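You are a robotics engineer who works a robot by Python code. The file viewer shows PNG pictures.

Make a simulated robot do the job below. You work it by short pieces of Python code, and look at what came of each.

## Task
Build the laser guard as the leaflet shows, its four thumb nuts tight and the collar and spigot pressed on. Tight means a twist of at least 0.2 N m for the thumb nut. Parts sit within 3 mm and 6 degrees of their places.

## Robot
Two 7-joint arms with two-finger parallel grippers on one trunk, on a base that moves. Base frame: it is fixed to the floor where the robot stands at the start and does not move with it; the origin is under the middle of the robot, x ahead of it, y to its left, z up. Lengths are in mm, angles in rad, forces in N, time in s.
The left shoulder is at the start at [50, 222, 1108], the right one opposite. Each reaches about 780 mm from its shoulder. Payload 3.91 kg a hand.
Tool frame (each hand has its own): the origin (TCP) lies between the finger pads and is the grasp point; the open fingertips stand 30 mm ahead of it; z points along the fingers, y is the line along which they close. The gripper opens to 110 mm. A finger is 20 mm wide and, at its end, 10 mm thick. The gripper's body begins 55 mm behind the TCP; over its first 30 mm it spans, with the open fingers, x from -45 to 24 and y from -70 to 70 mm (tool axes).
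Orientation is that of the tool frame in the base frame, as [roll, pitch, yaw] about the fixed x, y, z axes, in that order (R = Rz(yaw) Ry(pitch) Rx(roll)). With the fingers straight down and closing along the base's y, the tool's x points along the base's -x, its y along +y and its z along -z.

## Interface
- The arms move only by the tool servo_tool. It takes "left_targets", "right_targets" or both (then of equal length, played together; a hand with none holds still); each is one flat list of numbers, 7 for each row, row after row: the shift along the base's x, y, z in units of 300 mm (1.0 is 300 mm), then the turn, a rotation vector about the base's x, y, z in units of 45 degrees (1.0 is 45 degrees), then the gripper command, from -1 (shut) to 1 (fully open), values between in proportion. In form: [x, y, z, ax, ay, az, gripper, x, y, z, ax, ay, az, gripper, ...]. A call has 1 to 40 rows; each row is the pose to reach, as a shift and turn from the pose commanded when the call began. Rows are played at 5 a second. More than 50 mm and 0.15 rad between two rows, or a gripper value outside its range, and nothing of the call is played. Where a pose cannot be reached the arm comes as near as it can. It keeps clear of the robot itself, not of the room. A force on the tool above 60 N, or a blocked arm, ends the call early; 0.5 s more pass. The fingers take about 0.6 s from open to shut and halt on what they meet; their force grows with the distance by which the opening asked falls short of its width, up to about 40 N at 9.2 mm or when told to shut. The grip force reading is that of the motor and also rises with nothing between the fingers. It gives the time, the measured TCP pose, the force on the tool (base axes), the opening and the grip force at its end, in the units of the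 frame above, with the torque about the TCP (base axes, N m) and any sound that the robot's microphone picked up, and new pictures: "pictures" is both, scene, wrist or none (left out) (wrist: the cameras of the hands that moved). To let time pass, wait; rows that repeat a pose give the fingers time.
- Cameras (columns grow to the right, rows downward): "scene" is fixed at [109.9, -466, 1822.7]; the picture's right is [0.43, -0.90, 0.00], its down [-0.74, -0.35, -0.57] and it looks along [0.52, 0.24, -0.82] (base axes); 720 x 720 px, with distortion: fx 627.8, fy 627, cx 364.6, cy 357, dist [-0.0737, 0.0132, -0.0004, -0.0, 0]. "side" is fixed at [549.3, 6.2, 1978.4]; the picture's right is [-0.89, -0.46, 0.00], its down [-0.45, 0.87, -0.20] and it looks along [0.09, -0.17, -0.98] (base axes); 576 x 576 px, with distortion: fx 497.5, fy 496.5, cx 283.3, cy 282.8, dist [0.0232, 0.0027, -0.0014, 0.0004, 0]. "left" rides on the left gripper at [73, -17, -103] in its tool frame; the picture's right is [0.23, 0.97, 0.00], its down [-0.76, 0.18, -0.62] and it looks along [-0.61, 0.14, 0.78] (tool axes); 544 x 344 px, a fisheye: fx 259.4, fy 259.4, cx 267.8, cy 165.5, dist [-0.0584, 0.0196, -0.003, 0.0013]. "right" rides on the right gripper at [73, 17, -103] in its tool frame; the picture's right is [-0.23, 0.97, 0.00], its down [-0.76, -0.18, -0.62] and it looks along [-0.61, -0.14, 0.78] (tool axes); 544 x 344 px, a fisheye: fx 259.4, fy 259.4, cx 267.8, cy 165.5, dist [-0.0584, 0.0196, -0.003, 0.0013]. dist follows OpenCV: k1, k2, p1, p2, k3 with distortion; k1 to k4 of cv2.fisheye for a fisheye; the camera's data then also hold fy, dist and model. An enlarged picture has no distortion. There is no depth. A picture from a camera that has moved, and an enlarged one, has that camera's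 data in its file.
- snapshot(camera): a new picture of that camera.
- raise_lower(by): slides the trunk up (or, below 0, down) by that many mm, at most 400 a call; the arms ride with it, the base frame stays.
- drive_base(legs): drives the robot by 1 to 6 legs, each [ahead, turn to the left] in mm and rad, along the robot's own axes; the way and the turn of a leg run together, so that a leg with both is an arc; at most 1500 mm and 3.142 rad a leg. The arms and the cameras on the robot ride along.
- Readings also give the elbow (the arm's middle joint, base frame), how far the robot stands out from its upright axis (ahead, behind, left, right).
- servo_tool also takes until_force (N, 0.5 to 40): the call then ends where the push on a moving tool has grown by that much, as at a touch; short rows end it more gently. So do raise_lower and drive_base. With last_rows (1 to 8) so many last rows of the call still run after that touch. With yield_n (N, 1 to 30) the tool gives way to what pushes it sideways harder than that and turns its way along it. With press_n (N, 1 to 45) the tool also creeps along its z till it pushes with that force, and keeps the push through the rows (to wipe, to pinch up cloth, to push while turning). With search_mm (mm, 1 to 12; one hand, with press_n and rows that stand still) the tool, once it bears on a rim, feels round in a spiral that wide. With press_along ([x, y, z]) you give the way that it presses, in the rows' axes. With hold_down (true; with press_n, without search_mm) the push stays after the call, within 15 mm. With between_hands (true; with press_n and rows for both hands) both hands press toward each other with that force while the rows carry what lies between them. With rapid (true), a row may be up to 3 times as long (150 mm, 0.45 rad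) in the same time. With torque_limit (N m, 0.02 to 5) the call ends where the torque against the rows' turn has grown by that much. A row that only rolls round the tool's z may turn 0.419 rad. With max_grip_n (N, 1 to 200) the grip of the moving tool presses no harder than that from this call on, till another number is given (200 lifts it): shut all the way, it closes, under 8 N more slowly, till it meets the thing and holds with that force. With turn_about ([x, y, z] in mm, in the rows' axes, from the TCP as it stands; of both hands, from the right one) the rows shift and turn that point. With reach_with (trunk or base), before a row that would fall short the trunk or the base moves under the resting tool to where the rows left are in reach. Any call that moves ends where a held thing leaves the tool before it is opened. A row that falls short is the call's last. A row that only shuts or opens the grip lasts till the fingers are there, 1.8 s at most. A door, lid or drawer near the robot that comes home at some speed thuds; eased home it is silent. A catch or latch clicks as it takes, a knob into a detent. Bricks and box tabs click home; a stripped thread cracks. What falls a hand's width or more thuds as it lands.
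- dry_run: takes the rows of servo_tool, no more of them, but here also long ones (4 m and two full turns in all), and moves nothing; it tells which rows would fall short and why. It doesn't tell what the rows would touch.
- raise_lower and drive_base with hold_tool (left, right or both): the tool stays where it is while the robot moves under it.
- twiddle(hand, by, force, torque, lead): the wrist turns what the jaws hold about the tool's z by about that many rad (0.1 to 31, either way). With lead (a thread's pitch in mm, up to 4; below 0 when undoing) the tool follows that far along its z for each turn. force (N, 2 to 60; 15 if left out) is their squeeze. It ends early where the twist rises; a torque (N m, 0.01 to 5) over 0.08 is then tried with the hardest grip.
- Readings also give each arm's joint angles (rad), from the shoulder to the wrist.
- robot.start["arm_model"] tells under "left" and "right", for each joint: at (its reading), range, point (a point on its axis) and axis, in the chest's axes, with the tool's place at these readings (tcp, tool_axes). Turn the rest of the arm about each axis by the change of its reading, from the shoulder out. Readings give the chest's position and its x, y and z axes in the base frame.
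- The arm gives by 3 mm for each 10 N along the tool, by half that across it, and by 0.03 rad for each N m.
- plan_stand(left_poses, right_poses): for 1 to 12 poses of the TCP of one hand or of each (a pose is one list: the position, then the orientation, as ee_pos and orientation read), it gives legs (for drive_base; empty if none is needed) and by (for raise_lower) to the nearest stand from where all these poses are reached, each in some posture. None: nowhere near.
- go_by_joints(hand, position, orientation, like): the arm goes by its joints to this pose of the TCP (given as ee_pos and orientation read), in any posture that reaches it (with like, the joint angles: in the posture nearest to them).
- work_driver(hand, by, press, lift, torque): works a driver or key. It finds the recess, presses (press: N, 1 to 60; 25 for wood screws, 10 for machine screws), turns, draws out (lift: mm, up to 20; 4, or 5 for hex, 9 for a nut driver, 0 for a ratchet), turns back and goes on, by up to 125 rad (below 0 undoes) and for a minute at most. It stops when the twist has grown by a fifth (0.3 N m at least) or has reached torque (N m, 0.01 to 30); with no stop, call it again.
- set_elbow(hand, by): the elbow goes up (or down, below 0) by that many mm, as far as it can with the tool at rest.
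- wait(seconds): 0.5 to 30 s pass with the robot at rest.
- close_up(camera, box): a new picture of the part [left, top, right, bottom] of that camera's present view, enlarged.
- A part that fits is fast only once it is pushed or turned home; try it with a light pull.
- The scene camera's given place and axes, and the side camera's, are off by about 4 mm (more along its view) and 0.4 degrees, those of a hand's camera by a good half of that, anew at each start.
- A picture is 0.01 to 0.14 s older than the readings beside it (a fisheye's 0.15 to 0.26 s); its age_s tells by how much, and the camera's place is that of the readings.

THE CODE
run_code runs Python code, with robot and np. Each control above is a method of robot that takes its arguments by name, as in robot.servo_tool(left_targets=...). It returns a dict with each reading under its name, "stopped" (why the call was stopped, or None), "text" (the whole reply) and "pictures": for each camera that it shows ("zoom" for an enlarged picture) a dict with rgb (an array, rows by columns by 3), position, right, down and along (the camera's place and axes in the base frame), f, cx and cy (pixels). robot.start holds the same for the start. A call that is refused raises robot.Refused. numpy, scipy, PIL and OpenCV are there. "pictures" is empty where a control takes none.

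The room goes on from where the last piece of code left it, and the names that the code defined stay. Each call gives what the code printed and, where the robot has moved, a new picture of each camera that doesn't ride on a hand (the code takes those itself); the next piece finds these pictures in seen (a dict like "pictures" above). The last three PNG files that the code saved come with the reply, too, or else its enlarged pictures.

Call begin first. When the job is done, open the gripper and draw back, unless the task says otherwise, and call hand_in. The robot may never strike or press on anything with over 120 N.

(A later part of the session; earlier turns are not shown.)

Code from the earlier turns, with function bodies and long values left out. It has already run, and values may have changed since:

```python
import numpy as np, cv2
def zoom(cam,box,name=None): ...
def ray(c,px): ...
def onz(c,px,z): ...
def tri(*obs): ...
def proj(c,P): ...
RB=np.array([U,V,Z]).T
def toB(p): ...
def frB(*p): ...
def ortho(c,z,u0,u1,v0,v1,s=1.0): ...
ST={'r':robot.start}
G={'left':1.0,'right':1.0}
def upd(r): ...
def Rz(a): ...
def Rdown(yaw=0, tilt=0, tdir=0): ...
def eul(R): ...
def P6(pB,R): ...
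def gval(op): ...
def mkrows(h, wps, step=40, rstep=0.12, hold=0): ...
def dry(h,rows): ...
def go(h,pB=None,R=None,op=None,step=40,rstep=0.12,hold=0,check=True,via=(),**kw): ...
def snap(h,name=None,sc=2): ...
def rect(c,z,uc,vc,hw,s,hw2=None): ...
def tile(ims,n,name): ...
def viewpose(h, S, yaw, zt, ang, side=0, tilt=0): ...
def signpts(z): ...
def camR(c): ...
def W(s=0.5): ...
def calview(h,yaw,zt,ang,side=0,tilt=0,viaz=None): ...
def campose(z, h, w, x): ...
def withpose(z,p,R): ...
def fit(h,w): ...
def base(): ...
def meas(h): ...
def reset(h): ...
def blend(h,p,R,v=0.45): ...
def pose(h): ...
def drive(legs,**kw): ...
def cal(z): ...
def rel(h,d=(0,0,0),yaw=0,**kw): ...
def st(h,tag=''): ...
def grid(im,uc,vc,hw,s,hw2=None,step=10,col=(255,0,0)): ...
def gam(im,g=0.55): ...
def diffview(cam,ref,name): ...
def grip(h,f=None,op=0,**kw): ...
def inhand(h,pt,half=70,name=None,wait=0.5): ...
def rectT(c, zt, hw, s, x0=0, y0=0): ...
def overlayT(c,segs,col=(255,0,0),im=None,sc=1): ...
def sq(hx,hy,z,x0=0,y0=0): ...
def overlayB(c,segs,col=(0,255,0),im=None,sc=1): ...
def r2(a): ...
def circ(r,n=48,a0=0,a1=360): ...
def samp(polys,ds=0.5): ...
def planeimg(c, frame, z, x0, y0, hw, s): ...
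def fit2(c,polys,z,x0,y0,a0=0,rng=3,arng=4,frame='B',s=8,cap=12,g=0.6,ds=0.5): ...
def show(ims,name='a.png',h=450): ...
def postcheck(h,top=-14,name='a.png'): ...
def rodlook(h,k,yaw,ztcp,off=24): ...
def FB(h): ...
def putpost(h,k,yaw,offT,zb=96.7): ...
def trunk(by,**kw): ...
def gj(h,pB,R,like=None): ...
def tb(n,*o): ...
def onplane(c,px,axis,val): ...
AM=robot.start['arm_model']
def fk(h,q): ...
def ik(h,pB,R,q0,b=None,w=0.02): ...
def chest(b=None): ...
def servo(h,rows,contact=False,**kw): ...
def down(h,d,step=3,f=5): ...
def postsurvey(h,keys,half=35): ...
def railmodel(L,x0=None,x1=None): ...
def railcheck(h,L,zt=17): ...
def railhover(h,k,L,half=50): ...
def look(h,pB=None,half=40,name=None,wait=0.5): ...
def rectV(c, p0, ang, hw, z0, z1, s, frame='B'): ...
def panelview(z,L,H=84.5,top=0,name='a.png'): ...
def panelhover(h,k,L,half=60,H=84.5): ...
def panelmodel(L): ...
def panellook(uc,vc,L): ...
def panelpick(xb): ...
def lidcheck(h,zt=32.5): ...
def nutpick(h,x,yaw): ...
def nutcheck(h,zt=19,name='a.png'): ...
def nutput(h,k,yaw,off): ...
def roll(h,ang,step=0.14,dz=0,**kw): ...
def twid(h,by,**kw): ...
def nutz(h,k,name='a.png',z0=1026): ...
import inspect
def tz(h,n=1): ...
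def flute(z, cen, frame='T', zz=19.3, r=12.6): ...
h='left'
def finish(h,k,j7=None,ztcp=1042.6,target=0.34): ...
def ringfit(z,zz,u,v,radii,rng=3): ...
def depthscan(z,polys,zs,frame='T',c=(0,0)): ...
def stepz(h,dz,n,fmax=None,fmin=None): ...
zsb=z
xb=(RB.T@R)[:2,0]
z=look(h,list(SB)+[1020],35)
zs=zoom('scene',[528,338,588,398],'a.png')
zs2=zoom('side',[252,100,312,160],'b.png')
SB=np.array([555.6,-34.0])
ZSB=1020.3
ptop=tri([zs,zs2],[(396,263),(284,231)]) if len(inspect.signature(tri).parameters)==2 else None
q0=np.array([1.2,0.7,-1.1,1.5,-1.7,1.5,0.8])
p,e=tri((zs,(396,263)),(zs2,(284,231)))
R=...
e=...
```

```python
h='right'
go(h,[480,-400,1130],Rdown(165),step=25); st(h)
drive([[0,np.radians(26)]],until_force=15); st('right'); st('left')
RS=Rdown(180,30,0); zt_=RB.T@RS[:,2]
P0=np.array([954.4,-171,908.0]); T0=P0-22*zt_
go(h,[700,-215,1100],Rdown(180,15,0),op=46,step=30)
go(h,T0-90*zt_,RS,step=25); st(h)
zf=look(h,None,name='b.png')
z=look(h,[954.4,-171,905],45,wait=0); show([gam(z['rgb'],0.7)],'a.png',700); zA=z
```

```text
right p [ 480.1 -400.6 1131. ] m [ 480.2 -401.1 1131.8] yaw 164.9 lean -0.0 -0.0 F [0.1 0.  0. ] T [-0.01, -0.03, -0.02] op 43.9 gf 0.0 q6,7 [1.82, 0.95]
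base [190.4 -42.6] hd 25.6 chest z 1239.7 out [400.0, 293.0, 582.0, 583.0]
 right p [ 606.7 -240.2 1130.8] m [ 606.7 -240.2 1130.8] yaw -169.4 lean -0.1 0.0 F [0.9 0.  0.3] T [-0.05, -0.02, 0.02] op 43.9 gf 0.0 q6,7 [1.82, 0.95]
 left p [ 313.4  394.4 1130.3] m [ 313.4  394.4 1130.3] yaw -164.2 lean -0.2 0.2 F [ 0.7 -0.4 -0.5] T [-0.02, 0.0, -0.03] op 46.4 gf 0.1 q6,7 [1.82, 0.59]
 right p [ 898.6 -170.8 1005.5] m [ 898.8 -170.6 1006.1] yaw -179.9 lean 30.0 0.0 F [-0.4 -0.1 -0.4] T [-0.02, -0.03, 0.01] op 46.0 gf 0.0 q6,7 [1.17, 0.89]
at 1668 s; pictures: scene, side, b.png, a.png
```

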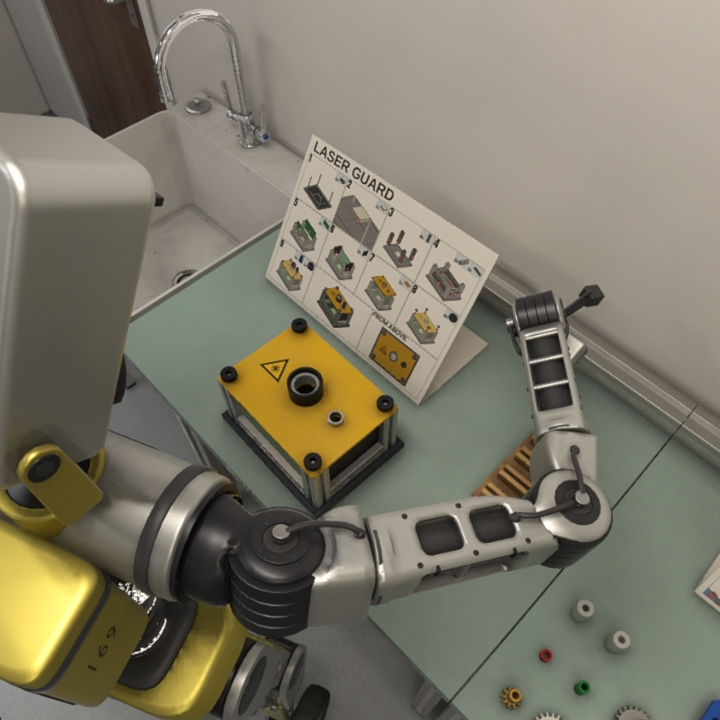

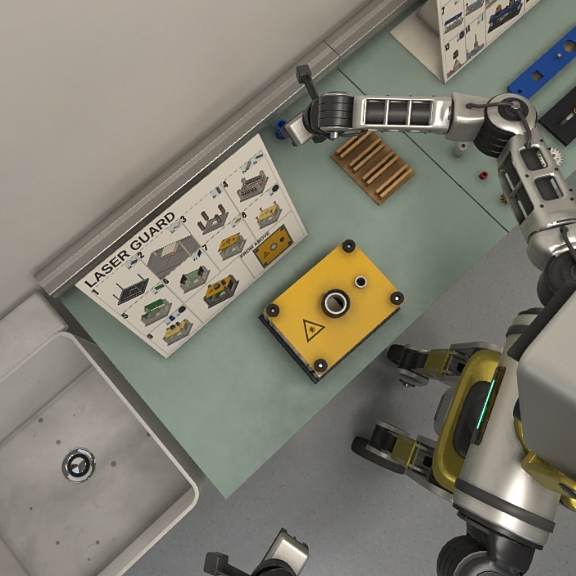

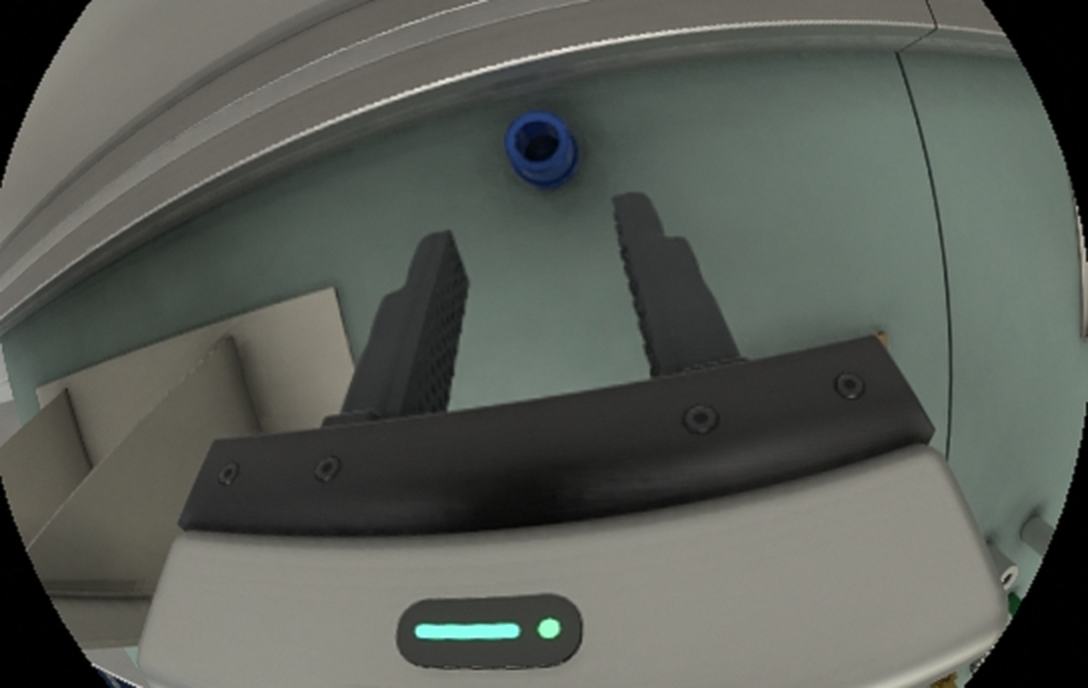

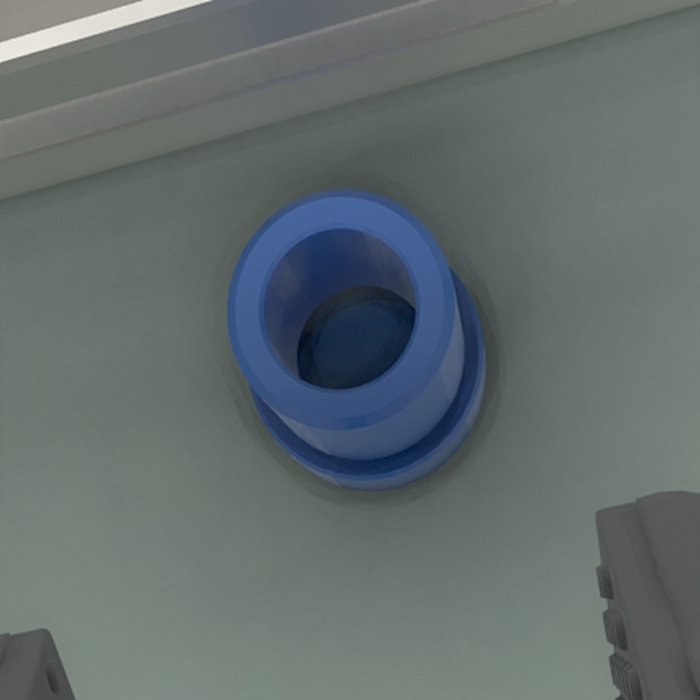

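```python
k=zA['rgb'].shape[1]/700
for px in ([300,122],[500,62],[100,175]): print('rail foot',toB(onz(zA,np.array(px)*k,880.2)))
for px in ([100,35],[20,50]): print('rail top edge if z=927',toB(onz(zA,np.array(px)*k,927)))
r=go(h,T0-45*zt_,RS,step=6,until_force=4); st(h); assert not r['stopped']
zB=look(h,[954.4,-171,910],45)
SP=[circ(12.9),circ(8.8)]
ims=[]
for zc_ in (zA,zB):
    im=planeimg(zc_,'B',920.5,954.4,-171,22,16)[::-1,::-1]; ims.append(gam(np.ascontiguousarray(im),0.7))
show(ims,'a.png',704)
```

```text
rail foot [ 992.2 -169.1  880.2]
rail foot [ 993.4 -197.3  880.2]
rail foot [ 991.8 -139.9  880.2]
rail top edge if z=927 [ 991.2 -151.9  927. ]
rail top edge if z=927 [ 991.9 -142.5  927. ]
 right p [ 921.2 -171.3  966.2] m [ 921.8 -172.   966.7] yaw 180.0 lean 30.0 -0.0 F [ 0.6  0.4 -0.1] T [-0.01, 0.01, -0.02] op 46.0 gf 0.0 q6,7 [1.06, 0.83]
at 1670 s; pictures: scene, side, a.png
```

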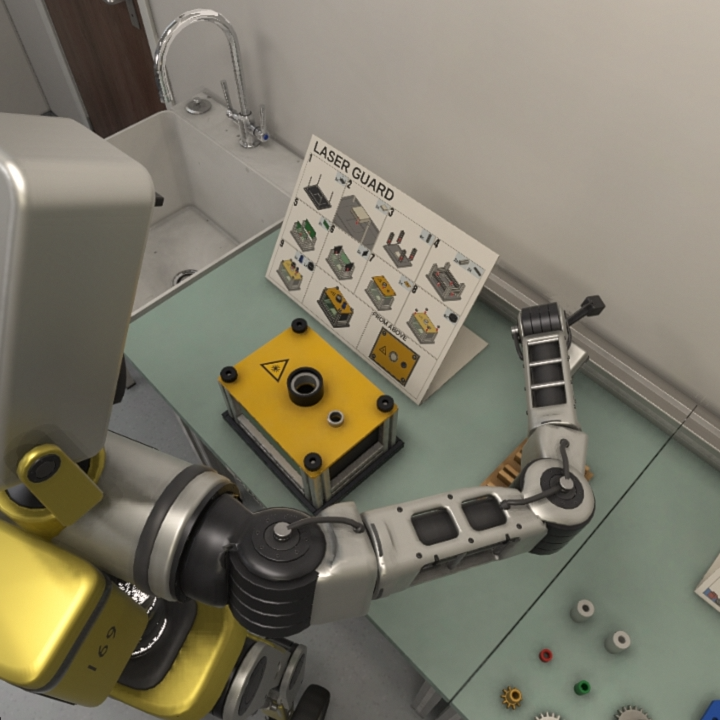

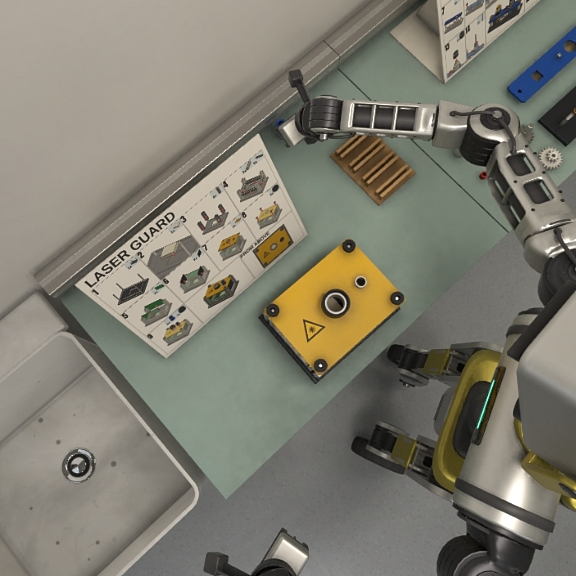

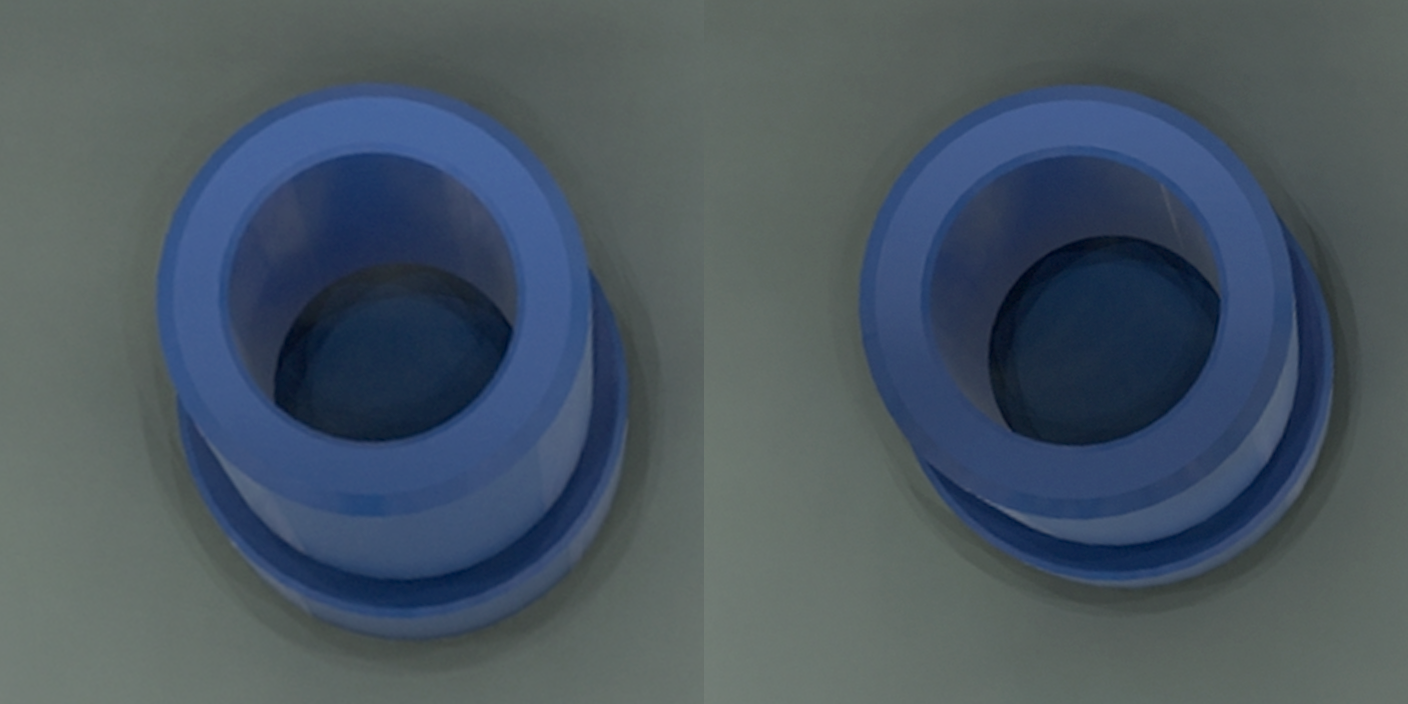

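```python
SP=[circ(12.45),circ(9.0)]
for zz in (918.5,920.5,922.5):
    o=[]
    for zc_ in (zA,zB):
        x,s_,v=fit2(zc_,SP,zz,957.8,-172.3,arng=0,rng=2,s=14); o.append((x[:2],round(s_,2)))
    print(zz,o)
x,s_,v=fit2(zB,SP,920.5,957.8,-172.3,arng=0,rng=2,s=14)
P0=np.array([x[0],x[1],908.5]); T0=P0-21*zt_
r=go(h,T0-30*zt_,RS,step=5,until_force=4); assert not r['stopped']
r=go(h,T0,RS,step=4,until_force=4); W(); st(h); assert not r['stopped']
zC=look(h,[x[0],x[1],910],55,wait=0)
x2,s_,v2=fit2(zC,SP,920.5,x[0],x[1],arng=0,rng=2,s=14); print(x2,s_); st(h)
show([gam(zC['rgb'],0.7),v2],'a.png',600)
```

```text
918.5 [(array([ 958.4, -172.2]), 0.87), (array([ 958.1, -172.2]), 0.65)]
920.5 [(array([ 957.8, -172.3]), 1.09), (array([ 957.6, -172.2]), 0.99)]
922.5 [(array([ 957.3, -172.4]), 1.04), (array([ 957.3, -172.4]), 0.96)]
 right p [ 947.  -172.2  926.9] m [ 946.7 -172.   927.5] yaw 180.0 lean 30.0 -0.0 F [ 0.6 -0.1 -0.3] T [0.03, -0.03, 0.03] op 46.0 gf 0.0 q6,7 [0.94, 0.72]
[ 958.  -172.3    0. ] 0.6966232253249666
 right p [ 947.  -172.   926.9] m [ 946.7 -172.   927.5] yaw 180.0 lean 30.0 0.0 F [ 0.6 -0.1 -0.3] T [0.03, -0.03, 0.03] op 46.0 gf 0.0 q6,7 [0.94, 0.72]
at 1674 s; pictures: scene, side, a.png
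```

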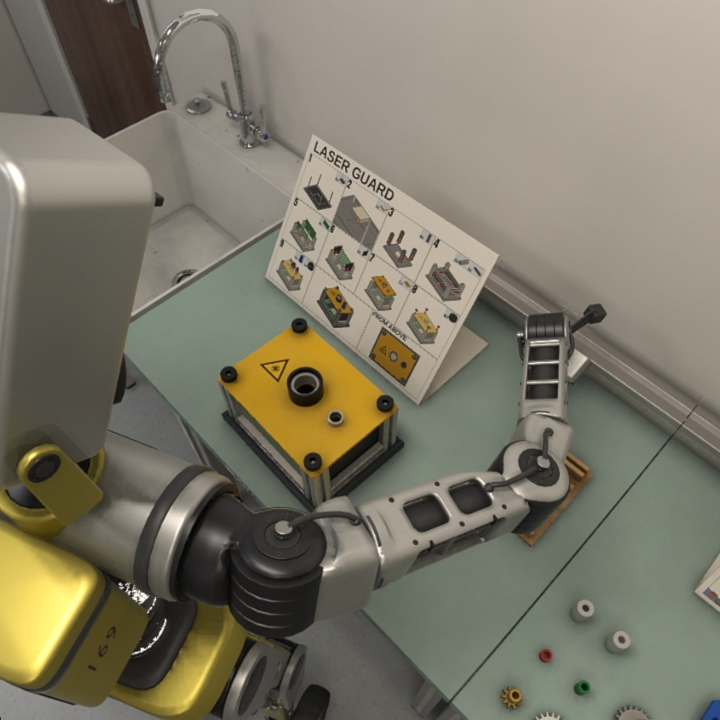

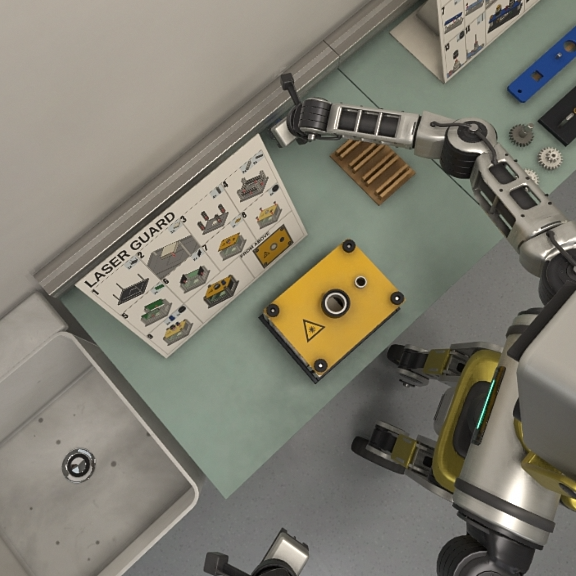

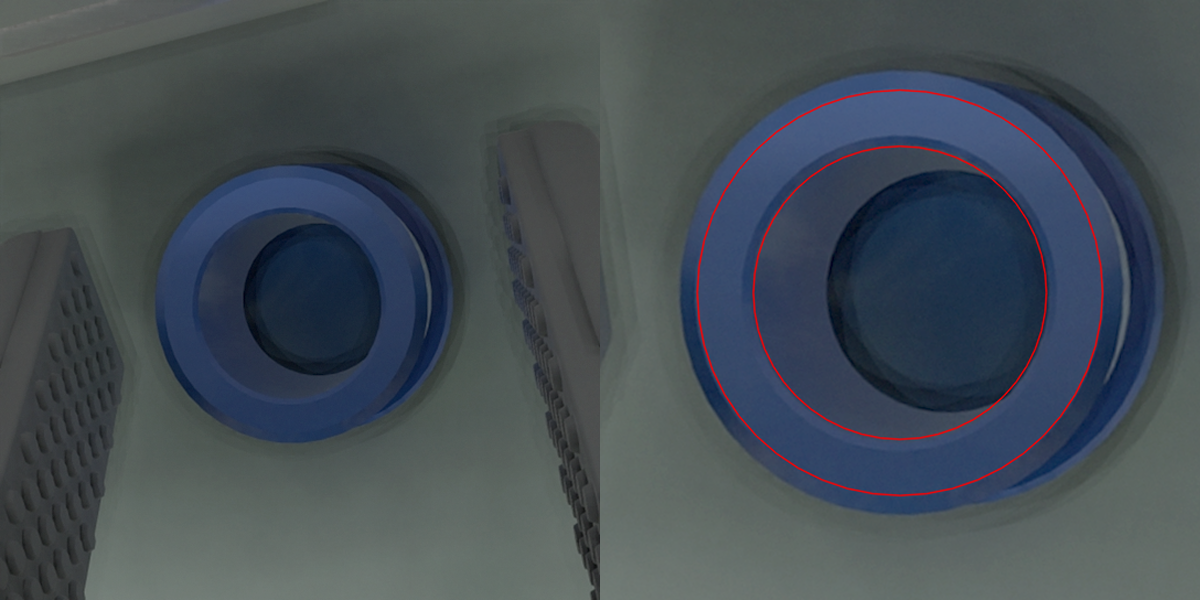

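```python
grip(h,15); W(); st(h,'g15'); grip(h,200); W(); st(h,'g40')
pg,Rg=pose(h); pg=toB(pg)
zD=look(h,[957.8,-172.3,910],55,wait=0)
x3,s_,v3=fit2(zD,SP,920.5,957.8,-172.3,arng=0,rng=2,s=14); print(x3,s_,'rel TCP',x3[:2]-toB(pose(h)[0])[:2],'z',920.5-toB(pose(h)[0])[2])
relg=np.r_[x3[:2],920.5]-toB(pose(h)[0])
rel(h,[-3,0,20],step=5); rel(h,[-110,-15,130],step=25); st(h)
W(); z=look(h,toB(pose(h)[0])+relg,55,wait=0); pt=toB(pose(h)[0])+relg
x4,s_,v4=fit2(z,SP,pt[2],pt[0],pt[1],arng=0,rng=2,s=14); print(x4[:2]-pt[:2],s_)
show([gam(zD['rgb'],0.7),gam(z['rgb'],0.7),v4],'a.png',500)
```

```text
g15 right p [ 947.  -172.   926.9] m [ 946.1 -172.7  926.6] yaw 180.0 lean 30.0 0.0 F [ 0.6 -1.3  0.2] T [0.03, -0.02, 0.0] op 25.8 gf 12.3 q6,7 [0.94, 0.71]
g40 right p [ 947.  -172.   926.9] m [ 946.1 -172.7  926.6] yaw 180.0 lean 30.0 0.0 F [-0.9  0.6  0.1] T [-0.02, -0.01, 0.02] op 25.6 gf 40.0 q6,7 [0.94, 0.71]
[ 957.5 -171.5    0. ] 0.6852143606315486 rel TCP [10.4  0.5] z -6.633304948975024
 right p [ 833.9 -187.  1076. ] m [ 834.  -186.7 1074.4] yaw 179.9 lean 29.9 -0.0 F [ 0.4 -1.3 -0.3] T [0.02, 0.03, 0.02] op 25.6 gf 39.6 q6,7 [1.36, 0.99]
[-0.2 -0.2] 0.8875925570709102
at 1682 s; pictures: scene, side, a.png
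```

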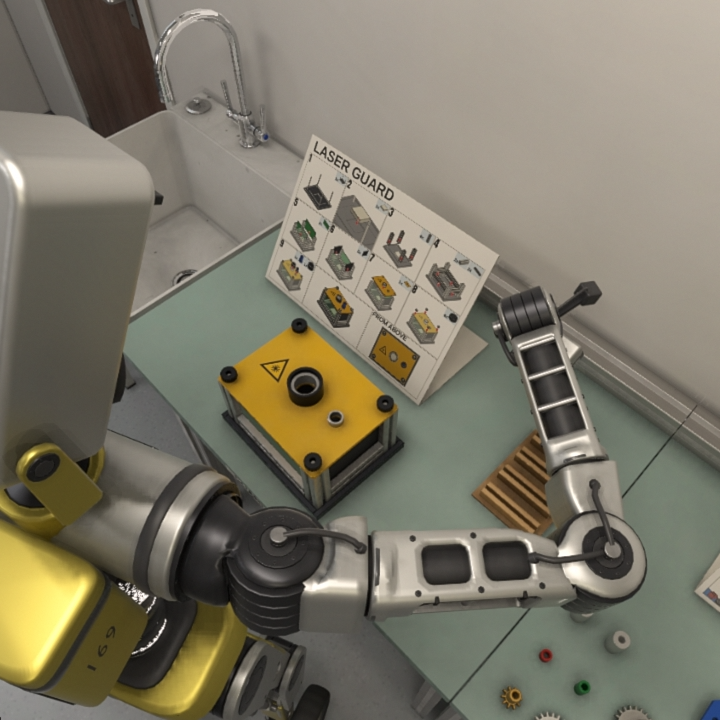

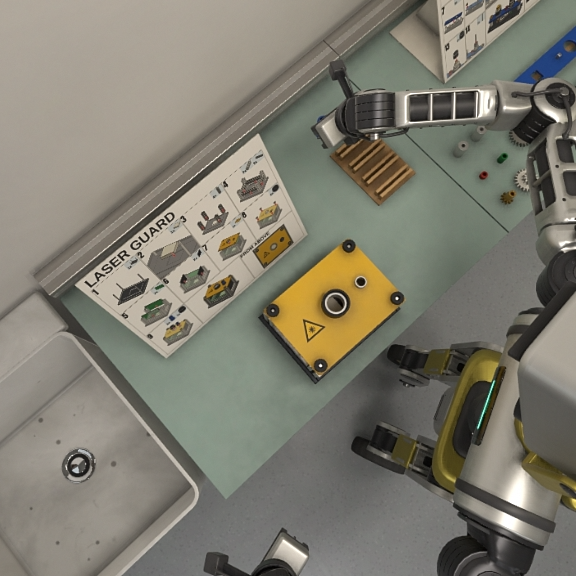

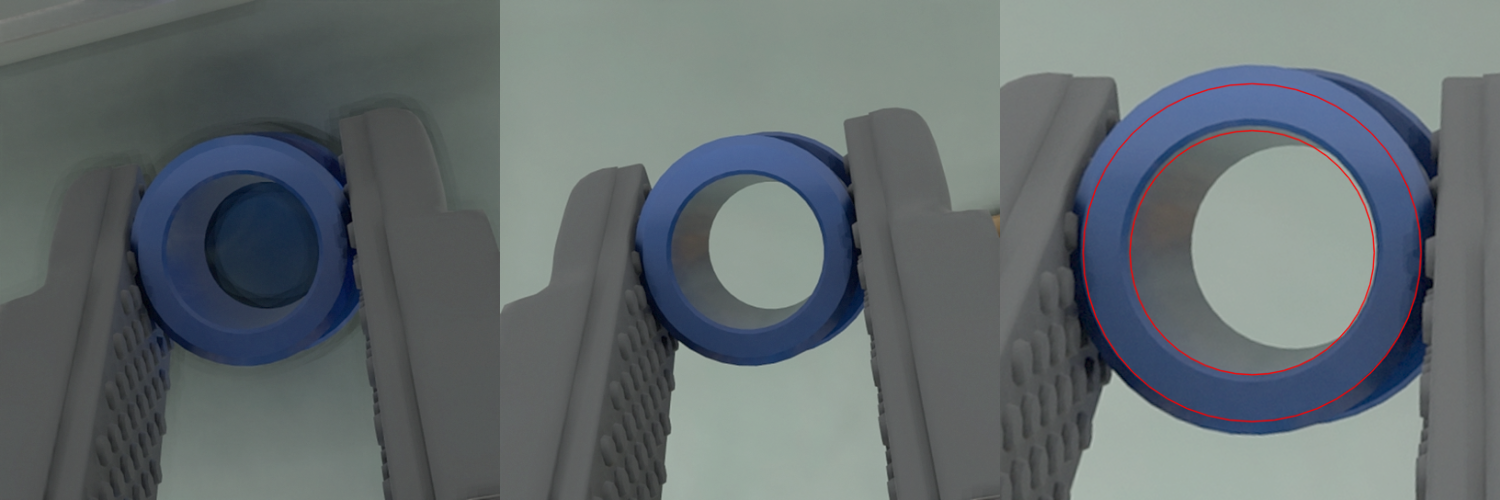

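```python
go(h,[720,-230,1115],RS,step=25)
drive([[0,np.radians(-17)]],until_force=15); st(h)
YW=250; RP=Rdown(YW,30,YW-180); fw=np.array([np.cos(np.radians(YW-180)),np.sin(np.radians(YW-180))]); lt=np.array([-fw[1],fw[0]])
go(h,[570,-180,1115],RP,step=25)
T1=SB-10.3*fw-0.2*lt
go(h,list(T1-32*fw)+[1085],RP,step=20); st(h)
zf=look(h,None,name='b.png')
z=look(h,list(SB)+[ZSB],45,wait=0)
SBP=[circ(11.15),circ(9.41)]
x,s_,v=fit2(z,SBP,ZSB,*SB,arng=0,rng=3,s=14); print(x,s_)
show([gam(z['rgb'],0.7),v],'a.png',600)
```

```text
base [191.9 -39.7] hd 9.1 chest z 1241.6 out [424.0, 293.0, 582.0, 582.0]
 right p [ 641.6 -376.8 1113.7] m [ 641.6 -376.8 1113.7] yaw 162.9 lean 28.5 -8.4 F [ 0.  -0.1 -0.1] T [-0.05, 0.02, -0.01] op 25.6 gf 39.7 q6,7 [1.45, 1.12]
 right p [ 541.   -73.7 1085.4] m [ 540.7  -73.5 1085.9] yaw -109.9 lean 9.7 28.0 F [-0.1 -0.7  0.5] T [-0.01, -0.02, -0.01] op 25.6 gf 39.6 q6,7 [1.27, 0.39]
[556.9 -32.6   0. ] 2.345100239179513
at 1693 s; pictures: scene, side, b.png, a.png
```

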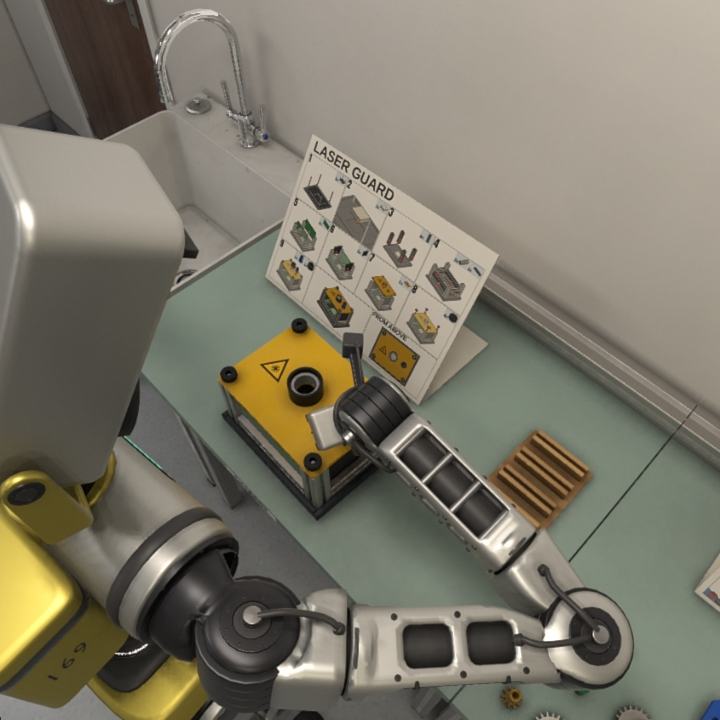

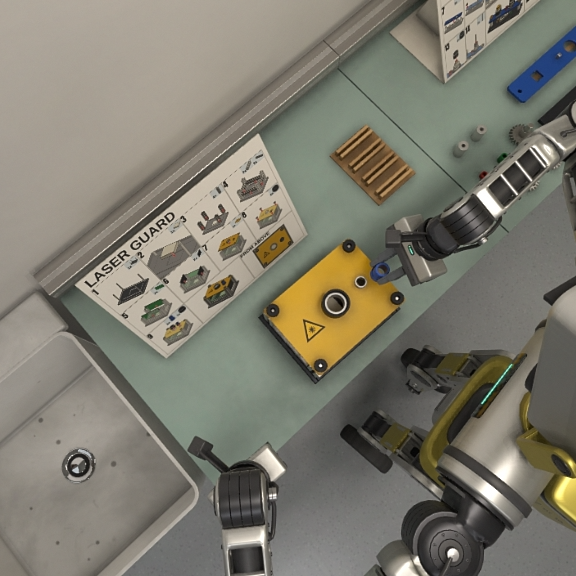

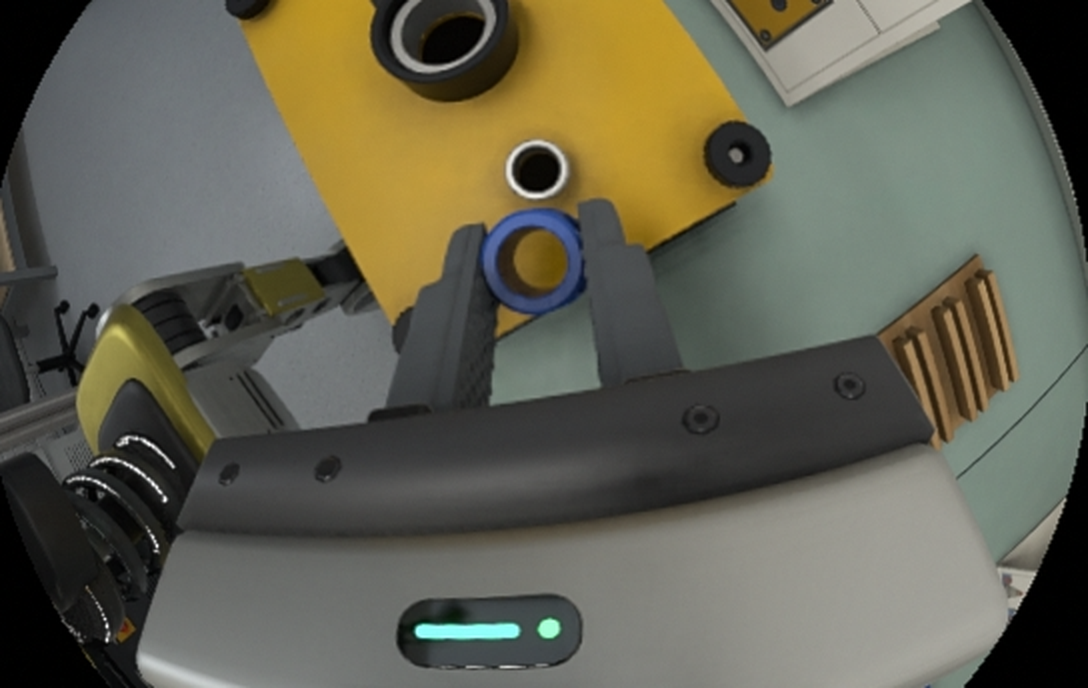

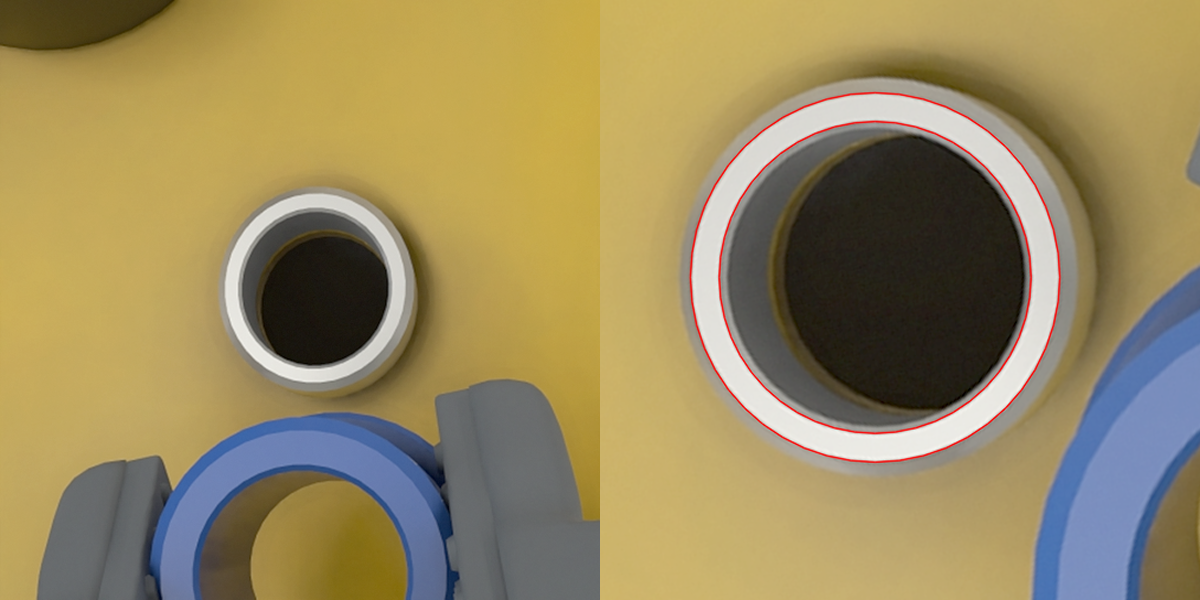

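```python
SB2=x[:2].copy()
z=inhand(h,[0,0,12],60,wait=0); p=toB(pose(h)[0]); g=p[:2]+10.3*fw+0.2*lt
xs,s_,v=fit2(z,SP,p[2]-6.6,*g,arng=0,rng=2,s=14); d=xs[:2]-p[:2]; print('spigot rel',d@fw,d@lt,s_)
xb2,s_,vb=fit2(z,SBP,ZSB,*SB2,arng=0,rng=2,s=14); print(xb2,s_)
T1=(SB2+xb2[:2])/2-d
go(h,list(T1)+[1080],RP,step=10); W(); go(h,list(T1)+[1072],RP,step=4); W(); st(h)
z=inhand(h,[0,0,20],50,wait=0); p=toB(pose(h)[0])
xs,s_,v=fit2(z,SP,p[2]-6.6,*(p[:2]+d),arng=0,rng=2,s=14); print('spigot',xs,s_)
xb3,s_,vb=fit2(z,[circ(9.41)],ZSB,*SB2,arng=0,rng=2,s=14); print('boss',xb3,s_)
show([gam(z['rgb'],0.7),vb],'a.png',600)
```

```text
spigot rel 10.214529475102966 0.31787616117702666 1.3520323805915464
[556.9 -32.6   0. ] 1.614432172187575
 right p [ 553.6  -42.2 1071.8] m [ 553.3  -41.8 1070.9] yaw -110.0 lean 9.9 28.1 F [-0.5  0.5 -0.8] T [0.01, 0.02, 0.01] op 25.6 gf 40.1 q6,7 [1.27, 0.42]
spigot [556.9 -32.3   0. ] 1.379352574693007
boss [555.2 -31.2   0. ] 1.0944692973541277
at 1696 s; pictures: scene, side, a.png
```

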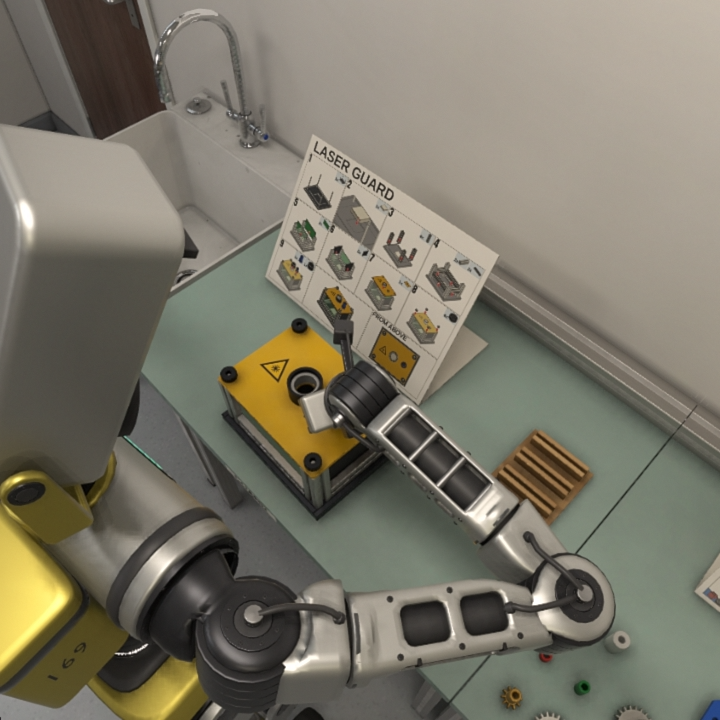

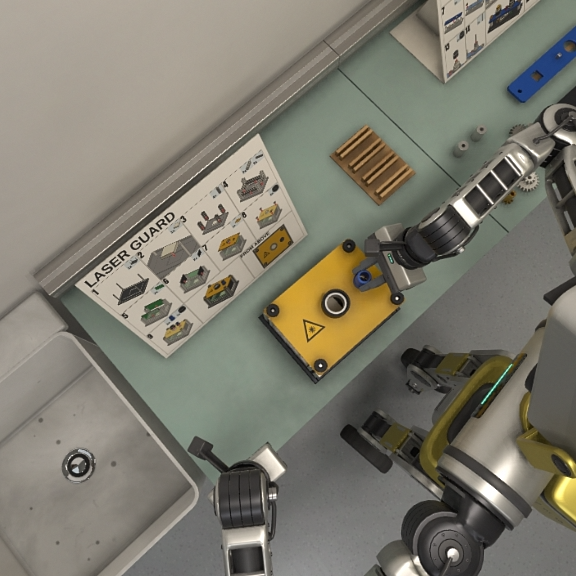

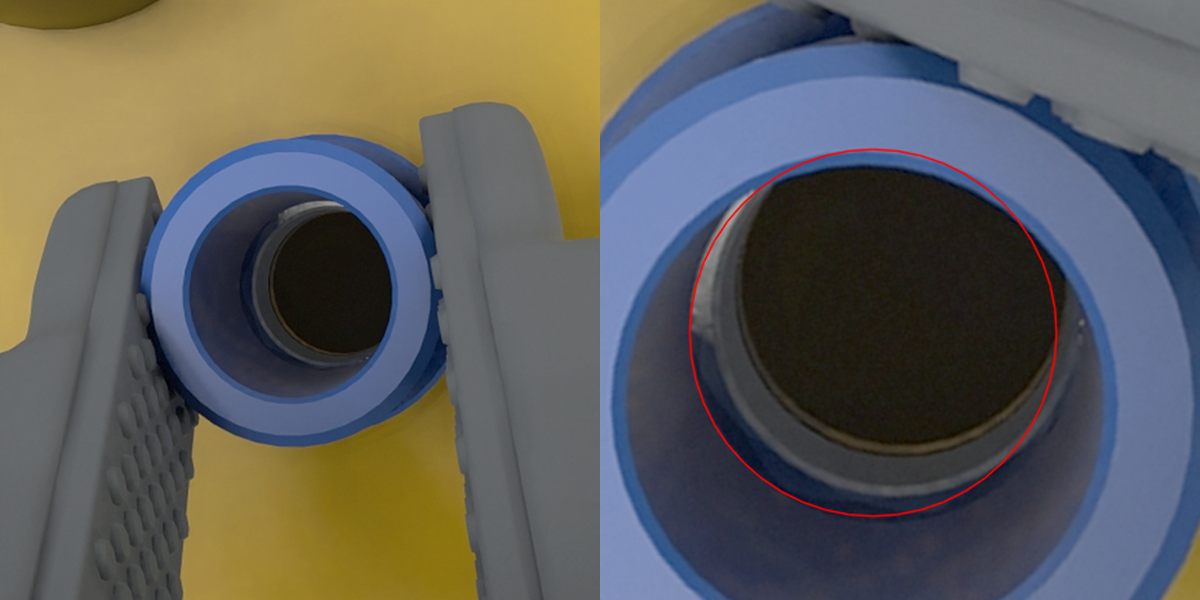

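```python
rel(h,[-0.3,0,0]); 
def stepz2(h,dz,n,fmax,zseat):
    for i in range(n):
        r=servo(h,[[0,0,dz/300,0,0,0,G[h]]]*3,contact=True)
        f=RB.T@np.array(r.get(h+'_mean force',r[h+'_ft_force'])); zz=r[h+'_ee_pos'][2]
        print('  %2d z %.1f F'%(i,zz),f)
        if f[2]>fmax or (zz>zseat+3 and f[2]>6) or np.linalg.norm(f[:2])>10: break
stepz2(h,-1.0,26,15,1057.6)
W(); reset(h); st(h)
z=inhand(h,[0,0,20],50,wait=0); show([gam(z['rgb'],0.7)],'a.png',600)
zs=zoom('side',[325,245,405,325],'b.png')
```

```text
0 z 1071.1 F [ 0.3 -0.2 -0.5]
   1 z 1071.1 F [-0.6  0.2 -0.1]
   2 z 1068.8 F [-0.2 -0.1 -0.4]
   3 z 1067.4 F [ 0.1 -0.2  1.1]
   4 z 1066.5 F [-0.1  0.2  0. ]
   5 z 1065.9 F [0.1 0.1 0.1]
   6 z 1064.8 F [ 0.1 -0.   0.1]
   7 z 1063.7 F [ 0.1  0.2 -0. ]
   8 z 1063.6 F [-0.  -0.2 -0. ]
   9 z 1061.0 F [-0.5  0.3 -0.1]
  10 z 1060.5 F [ 0.1  0.5 -0.3]
  11 z 1059.6 F [-0.5  0.4  0.1]
  12 z 1058.7 F [-0.4 -0.1 -0.2]
  !!  of 3 rows ['heard: snap']
  13 z 1058.2 F [-0.6  0.2  1.3]
  14 z 1058.2 F [-1.4 -1.5  3.1]
  15 z 1058.2 F [-1.6 -1.6  5.2]
  16 z 1058.2 F [-1.6 -2.1  7.1]
  17 z 1058.2 F [-1.8 -2.2  8.7]
  18 z 1058.2 F [-0.1 -0.5 11.5]
  19 z 1058.2 F [-1.6 -1.9 13.4]
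  20 z 1058.2 F [-1.8  0.5 14.9]
  21 z 1058.2 F [-1.6 -2.3 17.6]
 right p [ 552.7  -42.9 1058.2] m [ 552.7  -42.9 1058.2] yaw -109.8 lean 10.0 28.2 F [-1.2 -2.7 18.3] T [-0.11, 0.22, 0.05] op 25.6 gf 39.5 q6,7 [1.25, 0.41]
at 1712 s; pictures: scene, side, a.png, b.png
```

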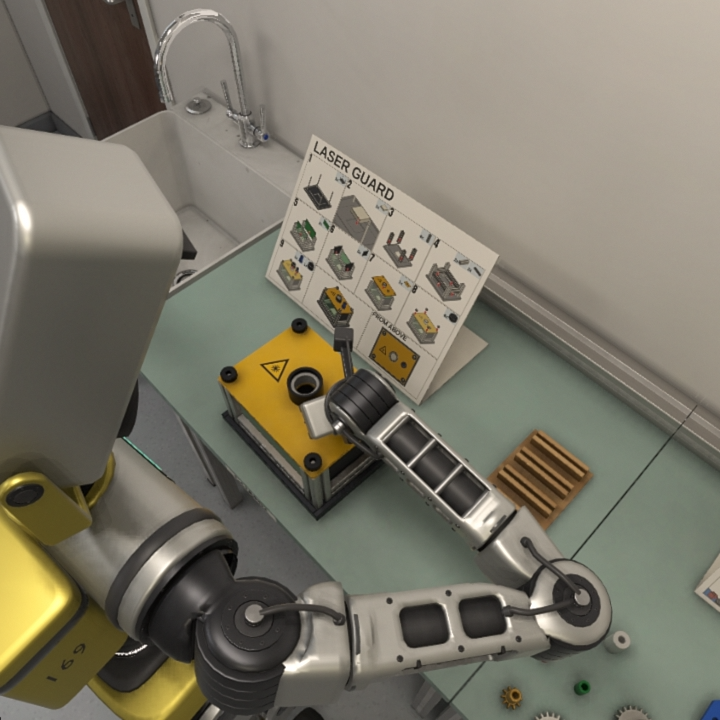

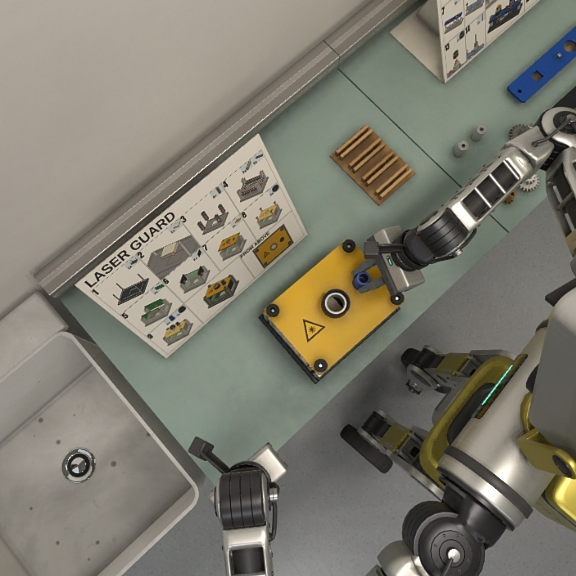

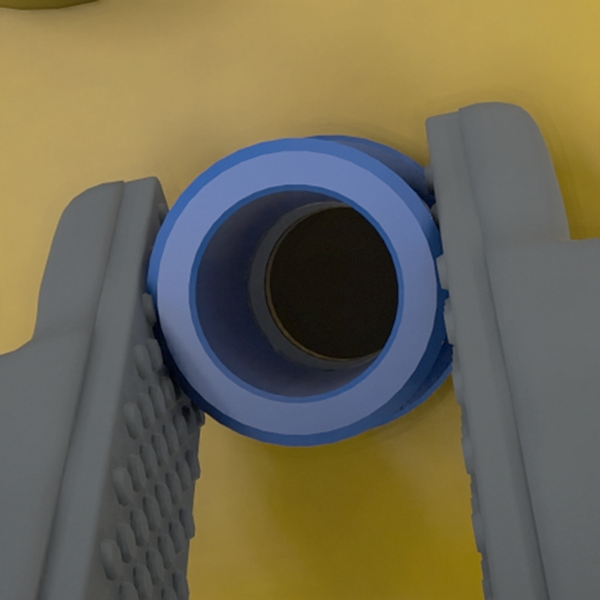

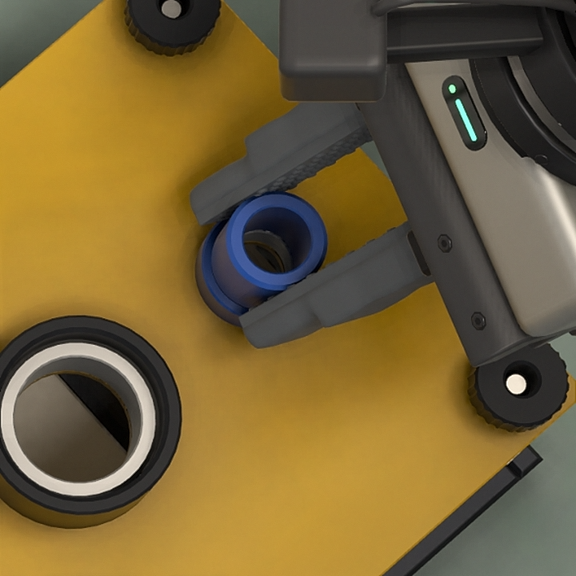

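```python
stepz(h,1.0,14,fmin=-1.5)
print([W(0.5)[h+'_ee_pos'][2] for _ in range(4)], ST['r'][h+'_mean force'])
stepz(h,-1.5,4,fmax=7)
stepz(h,1.0,3,fmin=3.5)
grip(h,op=44); W(); reset(h); st(h)
ztp=RB.T@RP[:,2]
rel(h,-25*ztp+[0,0,10],step=6); rel(h,[-10,-40,50],step=15); st(h)
zf=look(h,None,name='b.png')
zs=zoom('scene',[205,305,425,525],'a.png')
```

```text
0 z 1058.2 F [-1.2 -3.2 17.7]
   1 z 1058.2 F [-0.5 -0.7 13.2]
   2 z 1058.2 F [-0.9  0.7 10.6]
   3 z 1058.2 F [-3.  -0.8  8.1]
   4 z 1058.2 F [-2.5 -0.7  6.6]
   5 z 1058.2 F [-1.5 -1.8  4.1]
   6 z 1058.2 F [ 0.2 -0.7  2.3]
   7 z 1058.2 F [ 0.2 -0.   0. ]
   8 z 1058.2 F [-1.7 -2.5 -2.9]
[1058.2, 1058.2, 1058.2, 1058.3] [-3.09, -1.72, -4.11]
   0 z 1058.2 F [-2.5 -3.1 -1.4]
   1 z 1058.2 F [-1.1 -2.   3.4]
   2 z 1058.2 F [-2.3 -2.9  6. ]
   3 z 1058.2 F [-1.9 -3.5 10.1]
   0 z 1058.2 F [-2.7 -3.6  8.2]
   1 z 1058.2 F [-3.  -2.7  5.2]
   2 z 1058.2 F [-2.  -3.2  3.2]
 right p [ 554.1  -42.1 1060.7] m [ 554.1  -42.1 1060.7] yaw -109.8 lean 9.9 28.2 F [ 0.1  0.7 -0.7] T [0.01, 0.0, -0.01] op 44.5 gf 0.0 q6,7 [1.24, 0.42]
  (est off by [-0.2  0.8 -4.5] [0. 0. 0.] )
 right p [ 539.6  -93.8 1138. ] m [ 539.6  -94.3 1138.1] yaw -109.8 lean 9.9 28.2 F [0.5 0.4 0.4] T [0.01, 0.02, -0.01] op 44.5 gf 0.2 q6,7 [1.34, 0.35]
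at 1732 s; pictures: scene, side, b.png, a.png
```

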